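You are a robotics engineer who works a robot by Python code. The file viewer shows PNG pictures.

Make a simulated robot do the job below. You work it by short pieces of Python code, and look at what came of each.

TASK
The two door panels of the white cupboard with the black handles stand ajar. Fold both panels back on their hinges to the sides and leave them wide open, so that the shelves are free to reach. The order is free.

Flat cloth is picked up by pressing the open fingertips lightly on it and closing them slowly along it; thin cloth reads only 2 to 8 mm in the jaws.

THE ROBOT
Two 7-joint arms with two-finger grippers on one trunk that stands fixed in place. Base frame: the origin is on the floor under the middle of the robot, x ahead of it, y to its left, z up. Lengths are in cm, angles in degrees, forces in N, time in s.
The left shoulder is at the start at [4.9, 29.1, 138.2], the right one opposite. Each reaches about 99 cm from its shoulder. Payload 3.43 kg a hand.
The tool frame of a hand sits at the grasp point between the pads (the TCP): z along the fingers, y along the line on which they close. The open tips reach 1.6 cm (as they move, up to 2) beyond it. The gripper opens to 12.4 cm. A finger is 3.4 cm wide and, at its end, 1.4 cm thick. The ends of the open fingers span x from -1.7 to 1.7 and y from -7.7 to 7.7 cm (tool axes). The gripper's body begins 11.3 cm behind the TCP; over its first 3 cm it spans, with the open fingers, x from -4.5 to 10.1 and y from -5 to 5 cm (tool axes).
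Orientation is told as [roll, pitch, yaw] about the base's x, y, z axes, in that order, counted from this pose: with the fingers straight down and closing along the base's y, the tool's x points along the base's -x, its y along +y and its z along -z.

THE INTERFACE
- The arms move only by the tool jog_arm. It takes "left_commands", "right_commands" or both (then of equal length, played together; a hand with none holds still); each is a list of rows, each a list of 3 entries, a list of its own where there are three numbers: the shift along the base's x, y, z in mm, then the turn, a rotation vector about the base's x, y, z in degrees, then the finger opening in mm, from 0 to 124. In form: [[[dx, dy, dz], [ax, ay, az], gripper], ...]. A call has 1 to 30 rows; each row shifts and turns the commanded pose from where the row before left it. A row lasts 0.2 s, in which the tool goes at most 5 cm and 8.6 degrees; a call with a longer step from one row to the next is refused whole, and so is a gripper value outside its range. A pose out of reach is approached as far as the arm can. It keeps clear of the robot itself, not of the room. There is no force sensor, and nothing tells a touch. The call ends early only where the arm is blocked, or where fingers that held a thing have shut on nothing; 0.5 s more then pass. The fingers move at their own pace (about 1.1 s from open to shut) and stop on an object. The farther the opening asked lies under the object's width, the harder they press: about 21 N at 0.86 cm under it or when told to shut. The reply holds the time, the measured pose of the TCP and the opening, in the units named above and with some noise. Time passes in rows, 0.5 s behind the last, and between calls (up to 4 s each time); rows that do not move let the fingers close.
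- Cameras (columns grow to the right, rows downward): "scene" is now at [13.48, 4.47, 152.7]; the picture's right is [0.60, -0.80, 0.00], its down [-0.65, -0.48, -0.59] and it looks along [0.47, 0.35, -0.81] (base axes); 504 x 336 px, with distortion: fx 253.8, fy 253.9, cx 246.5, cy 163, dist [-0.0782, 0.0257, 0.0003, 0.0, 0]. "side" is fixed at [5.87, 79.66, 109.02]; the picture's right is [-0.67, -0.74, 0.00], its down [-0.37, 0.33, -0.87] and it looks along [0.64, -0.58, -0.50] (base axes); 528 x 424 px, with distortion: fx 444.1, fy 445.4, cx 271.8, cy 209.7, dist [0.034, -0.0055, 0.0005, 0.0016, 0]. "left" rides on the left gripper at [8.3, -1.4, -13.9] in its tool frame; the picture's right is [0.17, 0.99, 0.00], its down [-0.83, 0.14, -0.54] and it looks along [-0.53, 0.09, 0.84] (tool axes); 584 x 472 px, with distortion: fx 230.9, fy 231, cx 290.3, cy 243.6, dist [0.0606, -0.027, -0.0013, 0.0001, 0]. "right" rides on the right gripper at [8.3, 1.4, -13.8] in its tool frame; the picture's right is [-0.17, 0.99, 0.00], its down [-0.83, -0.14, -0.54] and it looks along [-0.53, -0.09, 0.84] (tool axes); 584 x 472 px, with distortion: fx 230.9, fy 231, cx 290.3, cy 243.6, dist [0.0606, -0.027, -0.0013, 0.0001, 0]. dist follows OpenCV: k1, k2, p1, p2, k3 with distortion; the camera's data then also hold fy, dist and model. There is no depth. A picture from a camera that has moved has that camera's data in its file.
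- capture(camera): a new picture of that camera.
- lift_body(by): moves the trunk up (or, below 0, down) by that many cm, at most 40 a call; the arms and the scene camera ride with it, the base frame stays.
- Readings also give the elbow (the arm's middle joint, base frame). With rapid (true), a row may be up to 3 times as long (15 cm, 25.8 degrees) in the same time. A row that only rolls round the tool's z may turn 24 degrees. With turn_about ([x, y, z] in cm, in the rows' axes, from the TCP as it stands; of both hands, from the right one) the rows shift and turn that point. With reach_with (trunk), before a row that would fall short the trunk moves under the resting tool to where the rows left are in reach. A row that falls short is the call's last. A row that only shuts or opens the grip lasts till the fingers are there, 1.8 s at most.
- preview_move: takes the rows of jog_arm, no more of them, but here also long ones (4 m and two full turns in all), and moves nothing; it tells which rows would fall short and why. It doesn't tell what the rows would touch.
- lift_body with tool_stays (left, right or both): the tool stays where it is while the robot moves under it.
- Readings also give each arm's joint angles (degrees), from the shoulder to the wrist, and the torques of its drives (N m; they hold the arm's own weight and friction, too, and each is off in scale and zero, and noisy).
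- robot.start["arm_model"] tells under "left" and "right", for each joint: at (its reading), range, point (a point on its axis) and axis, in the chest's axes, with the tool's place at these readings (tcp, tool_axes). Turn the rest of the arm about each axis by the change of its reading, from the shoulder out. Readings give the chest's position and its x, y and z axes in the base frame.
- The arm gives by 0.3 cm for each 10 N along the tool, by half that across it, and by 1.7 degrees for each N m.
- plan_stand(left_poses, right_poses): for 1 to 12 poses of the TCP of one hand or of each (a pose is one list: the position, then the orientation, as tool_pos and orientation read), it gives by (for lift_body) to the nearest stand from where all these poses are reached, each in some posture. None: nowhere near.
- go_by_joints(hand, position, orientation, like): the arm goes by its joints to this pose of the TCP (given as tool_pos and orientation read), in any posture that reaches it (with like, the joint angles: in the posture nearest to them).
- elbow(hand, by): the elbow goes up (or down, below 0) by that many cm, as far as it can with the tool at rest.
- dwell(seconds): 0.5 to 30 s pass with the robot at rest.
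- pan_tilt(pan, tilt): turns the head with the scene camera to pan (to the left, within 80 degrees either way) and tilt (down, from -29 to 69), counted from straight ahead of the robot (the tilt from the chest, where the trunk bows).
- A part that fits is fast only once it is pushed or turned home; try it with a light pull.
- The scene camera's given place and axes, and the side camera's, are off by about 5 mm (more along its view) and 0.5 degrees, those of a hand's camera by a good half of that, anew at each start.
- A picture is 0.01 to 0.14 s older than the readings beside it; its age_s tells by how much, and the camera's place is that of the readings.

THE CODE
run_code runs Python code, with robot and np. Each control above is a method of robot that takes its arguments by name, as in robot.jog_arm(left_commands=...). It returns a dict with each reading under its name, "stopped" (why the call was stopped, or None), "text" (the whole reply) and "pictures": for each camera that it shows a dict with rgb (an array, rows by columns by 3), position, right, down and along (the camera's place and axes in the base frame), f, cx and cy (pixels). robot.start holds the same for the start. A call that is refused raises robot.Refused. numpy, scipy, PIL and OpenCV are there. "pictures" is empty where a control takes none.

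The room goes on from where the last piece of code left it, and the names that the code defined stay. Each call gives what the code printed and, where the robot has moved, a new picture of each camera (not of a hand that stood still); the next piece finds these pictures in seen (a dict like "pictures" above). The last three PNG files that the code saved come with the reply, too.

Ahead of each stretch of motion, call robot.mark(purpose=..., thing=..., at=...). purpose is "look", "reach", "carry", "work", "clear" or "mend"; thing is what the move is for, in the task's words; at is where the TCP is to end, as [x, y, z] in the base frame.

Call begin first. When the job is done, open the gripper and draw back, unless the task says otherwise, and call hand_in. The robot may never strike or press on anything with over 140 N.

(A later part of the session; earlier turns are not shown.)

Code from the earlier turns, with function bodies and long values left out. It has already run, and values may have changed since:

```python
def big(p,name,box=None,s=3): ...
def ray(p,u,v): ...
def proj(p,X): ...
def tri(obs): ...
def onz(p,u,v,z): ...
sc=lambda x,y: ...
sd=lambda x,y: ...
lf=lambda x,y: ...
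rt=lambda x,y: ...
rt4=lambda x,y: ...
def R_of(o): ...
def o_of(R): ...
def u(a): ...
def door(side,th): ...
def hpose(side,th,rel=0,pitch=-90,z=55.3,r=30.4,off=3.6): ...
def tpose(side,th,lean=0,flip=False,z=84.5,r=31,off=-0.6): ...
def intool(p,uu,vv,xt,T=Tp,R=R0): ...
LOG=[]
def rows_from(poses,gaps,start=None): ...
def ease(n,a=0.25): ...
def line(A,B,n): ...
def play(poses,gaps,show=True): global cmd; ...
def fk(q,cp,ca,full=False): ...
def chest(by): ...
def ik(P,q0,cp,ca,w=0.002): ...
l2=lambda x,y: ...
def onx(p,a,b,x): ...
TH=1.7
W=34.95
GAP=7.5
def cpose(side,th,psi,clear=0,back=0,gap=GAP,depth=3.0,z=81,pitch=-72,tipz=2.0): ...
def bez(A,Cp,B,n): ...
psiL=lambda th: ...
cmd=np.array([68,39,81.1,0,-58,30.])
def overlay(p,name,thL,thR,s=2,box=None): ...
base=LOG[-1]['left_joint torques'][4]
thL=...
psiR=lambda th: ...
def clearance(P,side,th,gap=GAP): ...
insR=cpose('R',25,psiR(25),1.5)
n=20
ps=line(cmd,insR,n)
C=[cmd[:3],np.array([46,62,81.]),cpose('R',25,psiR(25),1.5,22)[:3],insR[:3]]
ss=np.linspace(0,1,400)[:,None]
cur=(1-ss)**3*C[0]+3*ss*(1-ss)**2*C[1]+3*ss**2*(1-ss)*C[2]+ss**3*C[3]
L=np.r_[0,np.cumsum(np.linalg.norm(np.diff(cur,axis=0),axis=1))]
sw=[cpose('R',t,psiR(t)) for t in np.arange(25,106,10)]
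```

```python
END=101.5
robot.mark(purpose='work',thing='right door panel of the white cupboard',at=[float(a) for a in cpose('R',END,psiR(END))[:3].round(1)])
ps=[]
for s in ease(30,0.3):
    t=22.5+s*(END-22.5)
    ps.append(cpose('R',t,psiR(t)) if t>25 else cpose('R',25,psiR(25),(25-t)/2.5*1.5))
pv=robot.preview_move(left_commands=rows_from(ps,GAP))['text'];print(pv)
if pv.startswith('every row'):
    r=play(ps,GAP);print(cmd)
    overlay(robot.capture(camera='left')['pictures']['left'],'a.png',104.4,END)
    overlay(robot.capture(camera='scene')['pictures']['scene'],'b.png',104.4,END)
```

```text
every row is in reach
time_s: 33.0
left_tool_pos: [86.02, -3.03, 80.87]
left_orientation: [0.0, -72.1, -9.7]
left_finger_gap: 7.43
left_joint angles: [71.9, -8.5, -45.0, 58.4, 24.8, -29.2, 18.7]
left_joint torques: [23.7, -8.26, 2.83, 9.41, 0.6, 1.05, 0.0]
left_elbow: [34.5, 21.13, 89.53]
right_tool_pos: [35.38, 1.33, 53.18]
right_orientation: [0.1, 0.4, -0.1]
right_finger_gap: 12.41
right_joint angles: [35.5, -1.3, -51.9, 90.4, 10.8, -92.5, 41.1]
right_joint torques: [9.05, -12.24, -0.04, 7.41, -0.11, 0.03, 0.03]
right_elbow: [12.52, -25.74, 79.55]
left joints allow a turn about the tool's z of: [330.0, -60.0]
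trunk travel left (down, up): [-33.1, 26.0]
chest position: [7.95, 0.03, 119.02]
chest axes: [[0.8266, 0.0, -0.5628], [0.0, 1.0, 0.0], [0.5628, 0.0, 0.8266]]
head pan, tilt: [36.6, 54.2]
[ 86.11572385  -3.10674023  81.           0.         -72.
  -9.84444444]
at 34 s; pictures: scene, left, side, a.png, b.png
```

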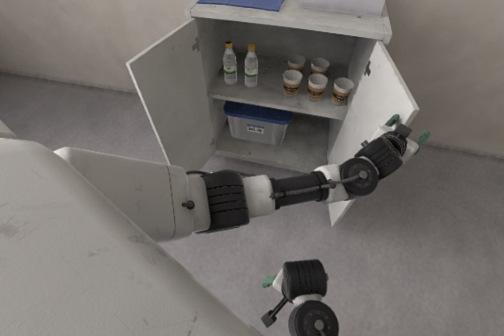

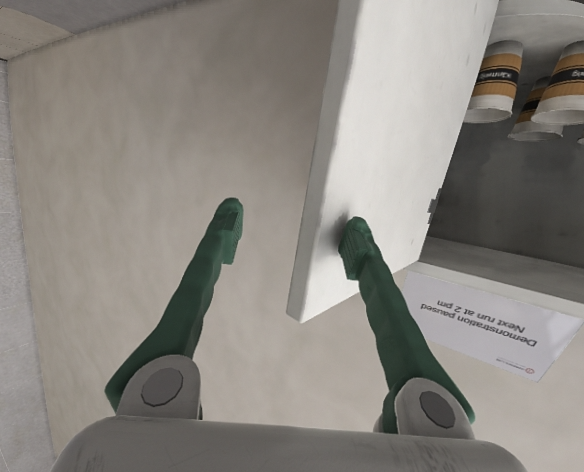

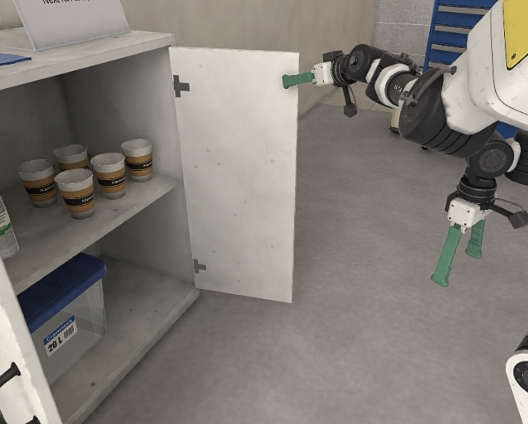

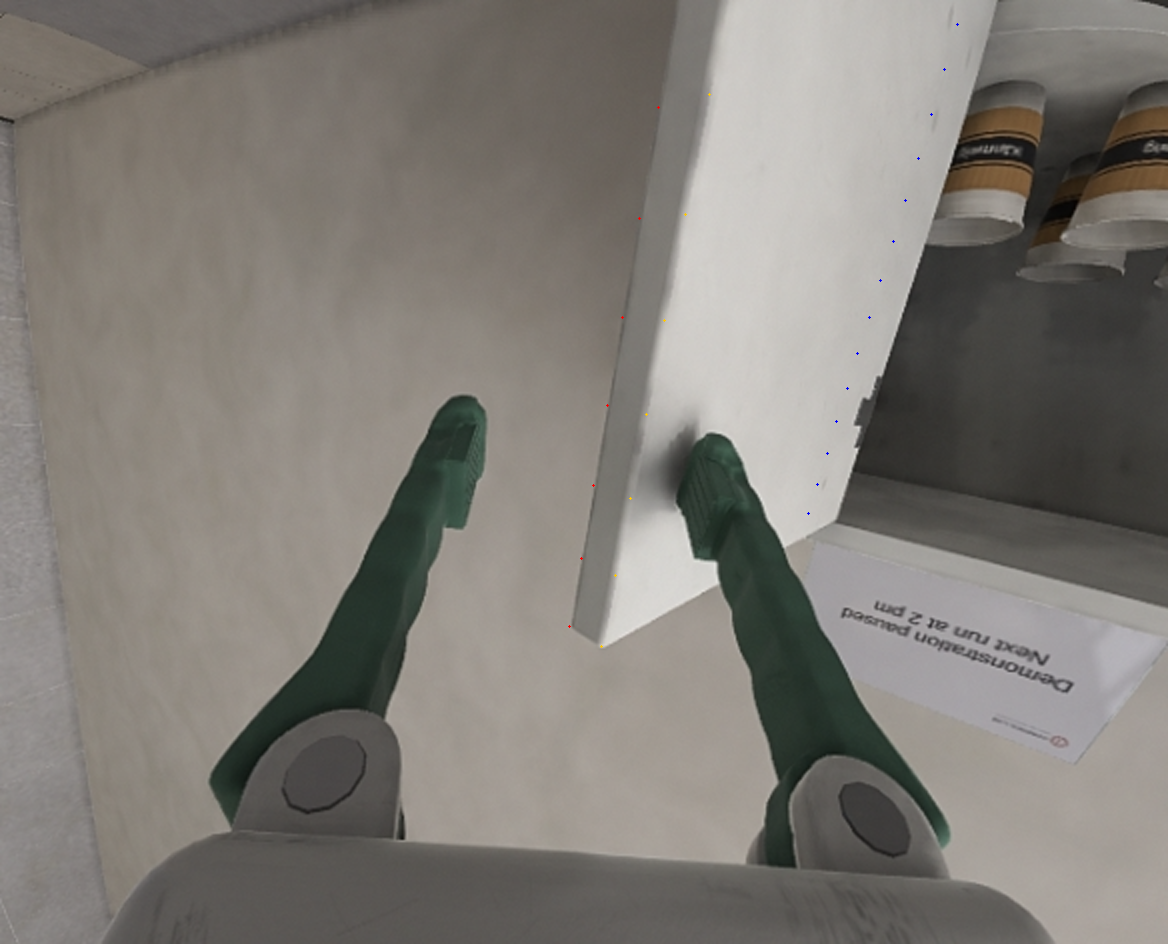

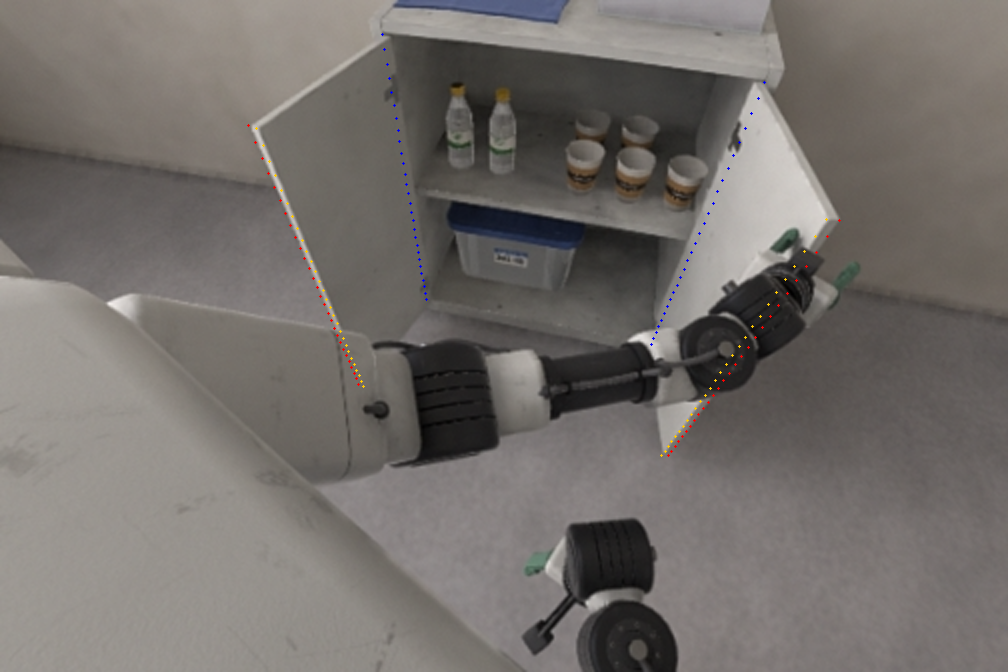

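```python
robot.mark(purpose='work',thing='right door panel of the white cupboard',at=[float(a) for a in cpose('R',105,-10)[:3].round(1)])
base=np.array(LOG[-1]['left_joint torques']);thR=105
r=play([cpose('R',t,psiR(t)) for t in(103.2,104.4,105)],GAP,False)
lag=(cmd[:2]-r['left_tool_pos'][:2])@door('R',thR)[2]
print(round(lag,2),r['left_finger_gap'],np.array(r['left_joint torques'])-base,r['stopped'])
overlay(robot.capture(camera='left')['pictures']['left'],'a.png',104.4,thR)
```

```text
0.34 7.55 [ 2.24 -3.09 -1.59  1.09 -1.34  0.81 -0.18] None
at 35 s; pictures: scene, left, side, a.png
```

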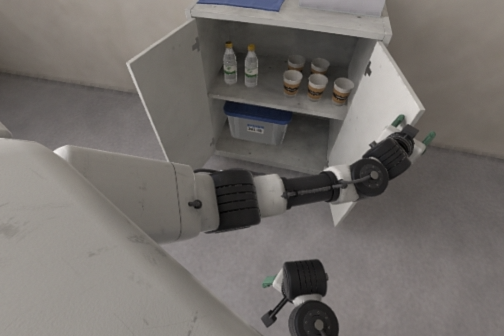

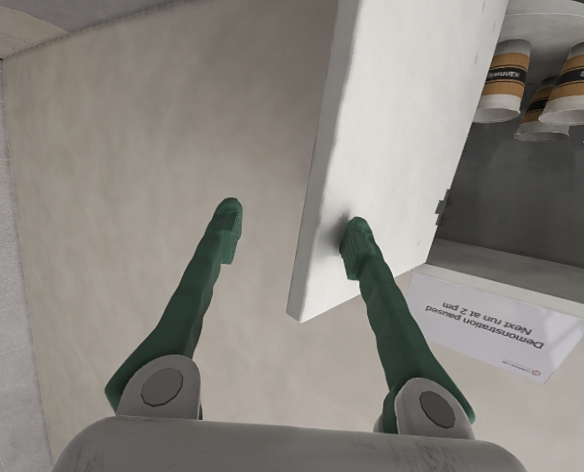

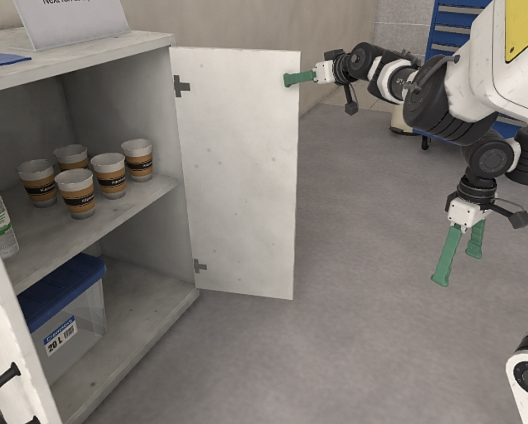

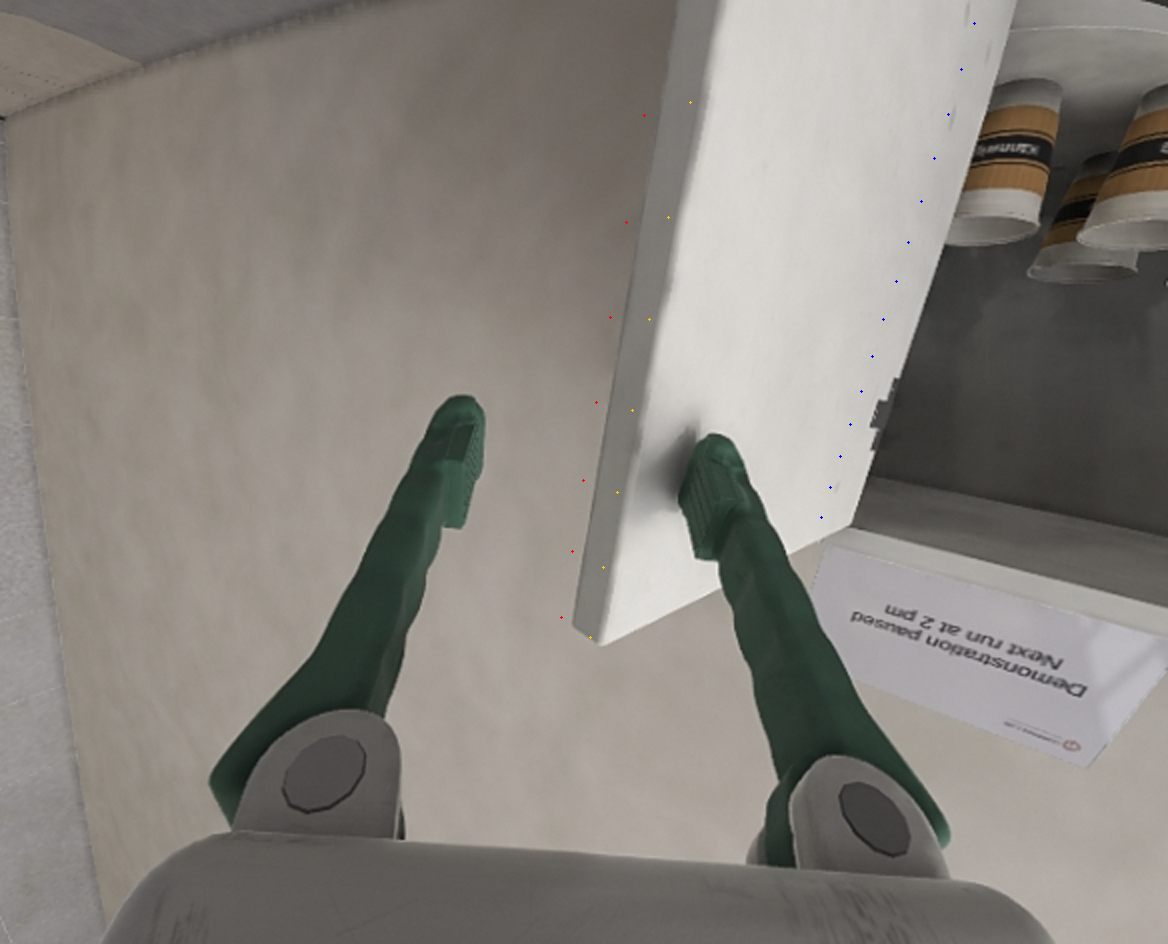

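```python
E=np.array([68,14,82,0,-72,-10.])
ps=bez(cmd,cmd[:3]+[-13,3,0],E,10);gs=np.interp(np.arange(10),[0,2,9],[7.5,7.5,12.4])
for P,g in zip(ps,gs): print(P[:3].round(1),clearance(P,'R',104.2,g))
pv=robot.preview_move(left_commands=rows_from(ps,gs))['text'];print(pv)
if pv.startswith('every row'):
    robot.mark(purpose='clear',thing='right door panel of the white cupboard',at=[68,14,82])
    r=play(ps,gs)
    overlay(robot.capture(camera='scene')['pictures']['scene'],'a.png',104.2,104.2)
    overlay(robot.capture(camera='side')['pictures']['side'],'b.png',104.2,104.2)
```

```text
[86.5 -4.6 81. ] [0.  4.6]
[84.5 -4.  81. ] [1.3 4.5]
[81.4 -2.6 81.1] [4.3 5.7]
[78.5 -0.8 81.1] [7.8 7.5]
[75.9  1.4 81.2] [11.4  9.7]
[73.5  4.1 81.4] [15.2 12.2]
[71.3  7.3 81.6] [19.2 14.9]
[69.4 10.8 81.8] [23.4 17.7]
[68.3 13.2 81.9] [26.2 19.5]
[68. 14. 82.] [27.3 20. ]
every row is in reach
time_s: 37.3
left_tool_pos: [68.02, 13.95, 81.98]
left_orientation: [0.9, -72.0, -11.0]
left_finger_gap: 12.38
left_joint angles: [46.6, 21.3, -45.3, 111.5, 30.2, -43.3, 13.5]
left_joint torques: [13.79, 2.03, 5.2, 8.85, 0.36, 1.14, 0.07]
left_elbow: [19.64, 40.9, 82.55]
right_tool_pos: [35.38, 1.35, 53.19]
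right_orientation: [0.1, 0.4, -0.1]
right_finger_gap: 12.41
right_joint angles: [35.6, -1.3, -51.9, 90.5, 10.8, -92.5, 41.1]
right_joint torques: [10.06, -11.21, -0.43, 7.0, -0.01, 0.01, 0.04]
right_elbow: [12.52, -25.74, 79.55]
left joints allow a turn about the tool's z of: [250.0, -160.0]
trunk travel left (down, up): [-33.1, 26.0]
chest position: [8.04, -0.05, 118.92]
chest axes: [[0.8264, 0.0001, -0.5631], [-0.0001, 1.0, 0.0001], [0.5631, 0.0, 0.8264]]
head pan, tilt: [36.6, 54.2]
at 38 s; pictures: scene, left, side, a.png, b.png
```

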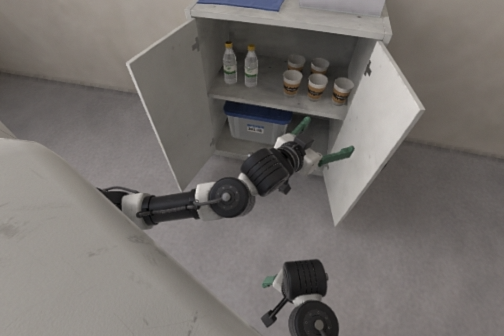

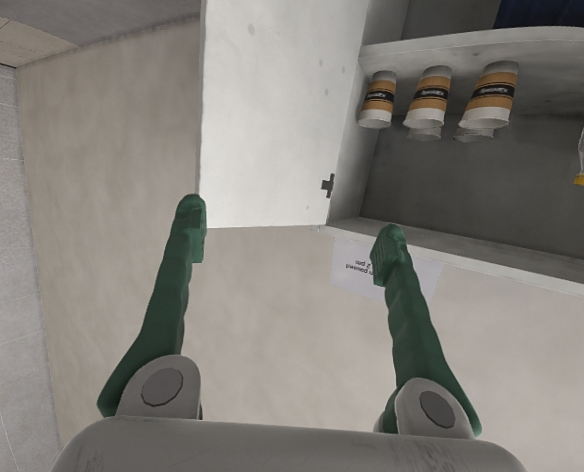

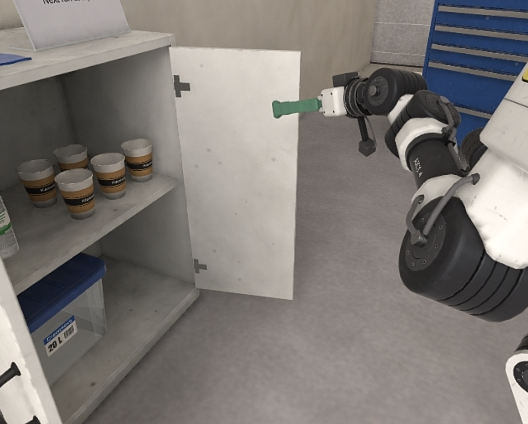

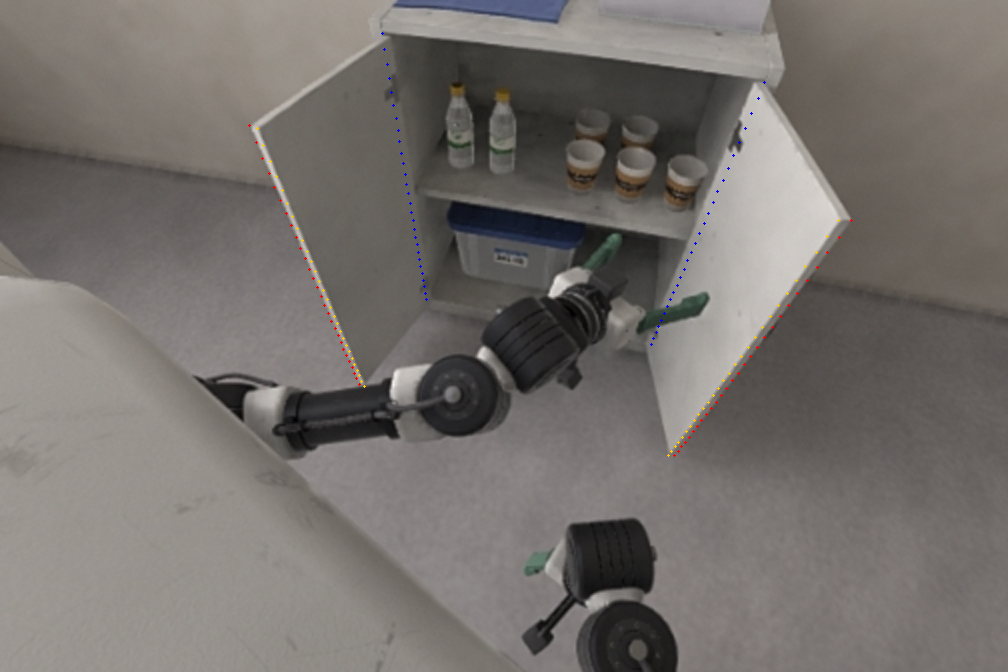

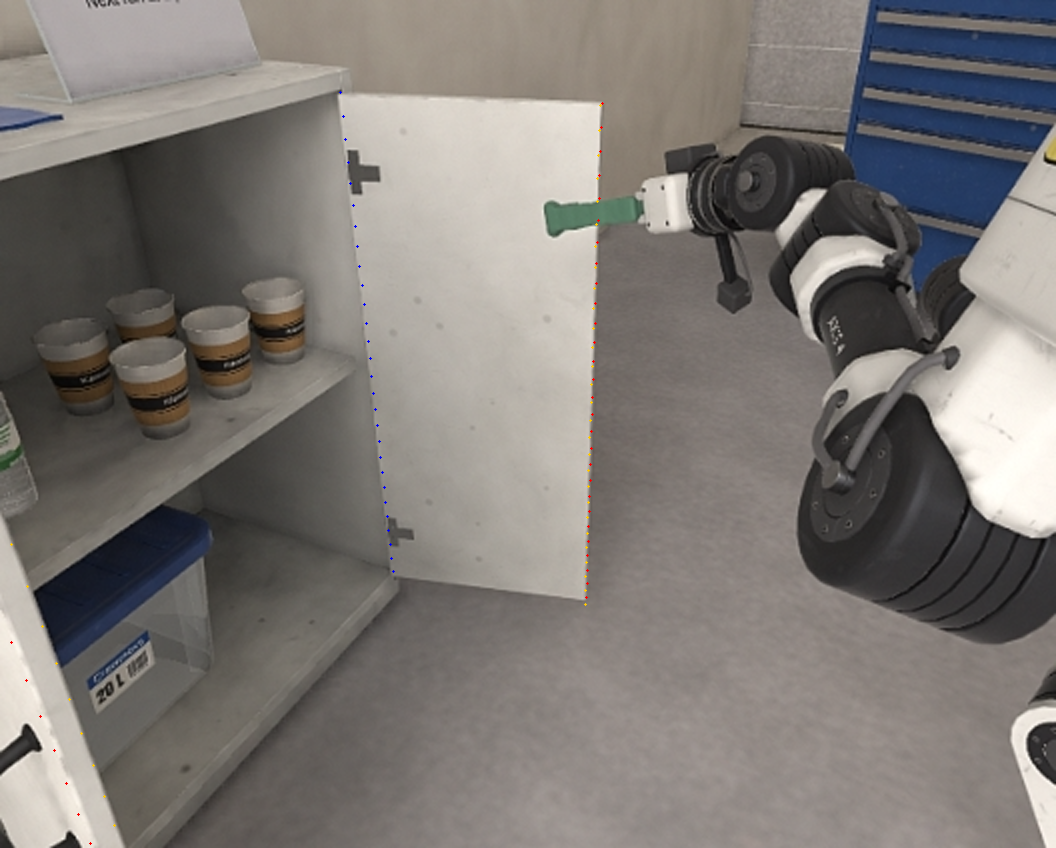

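Request:
hand_in()

```text
Handed in.
```

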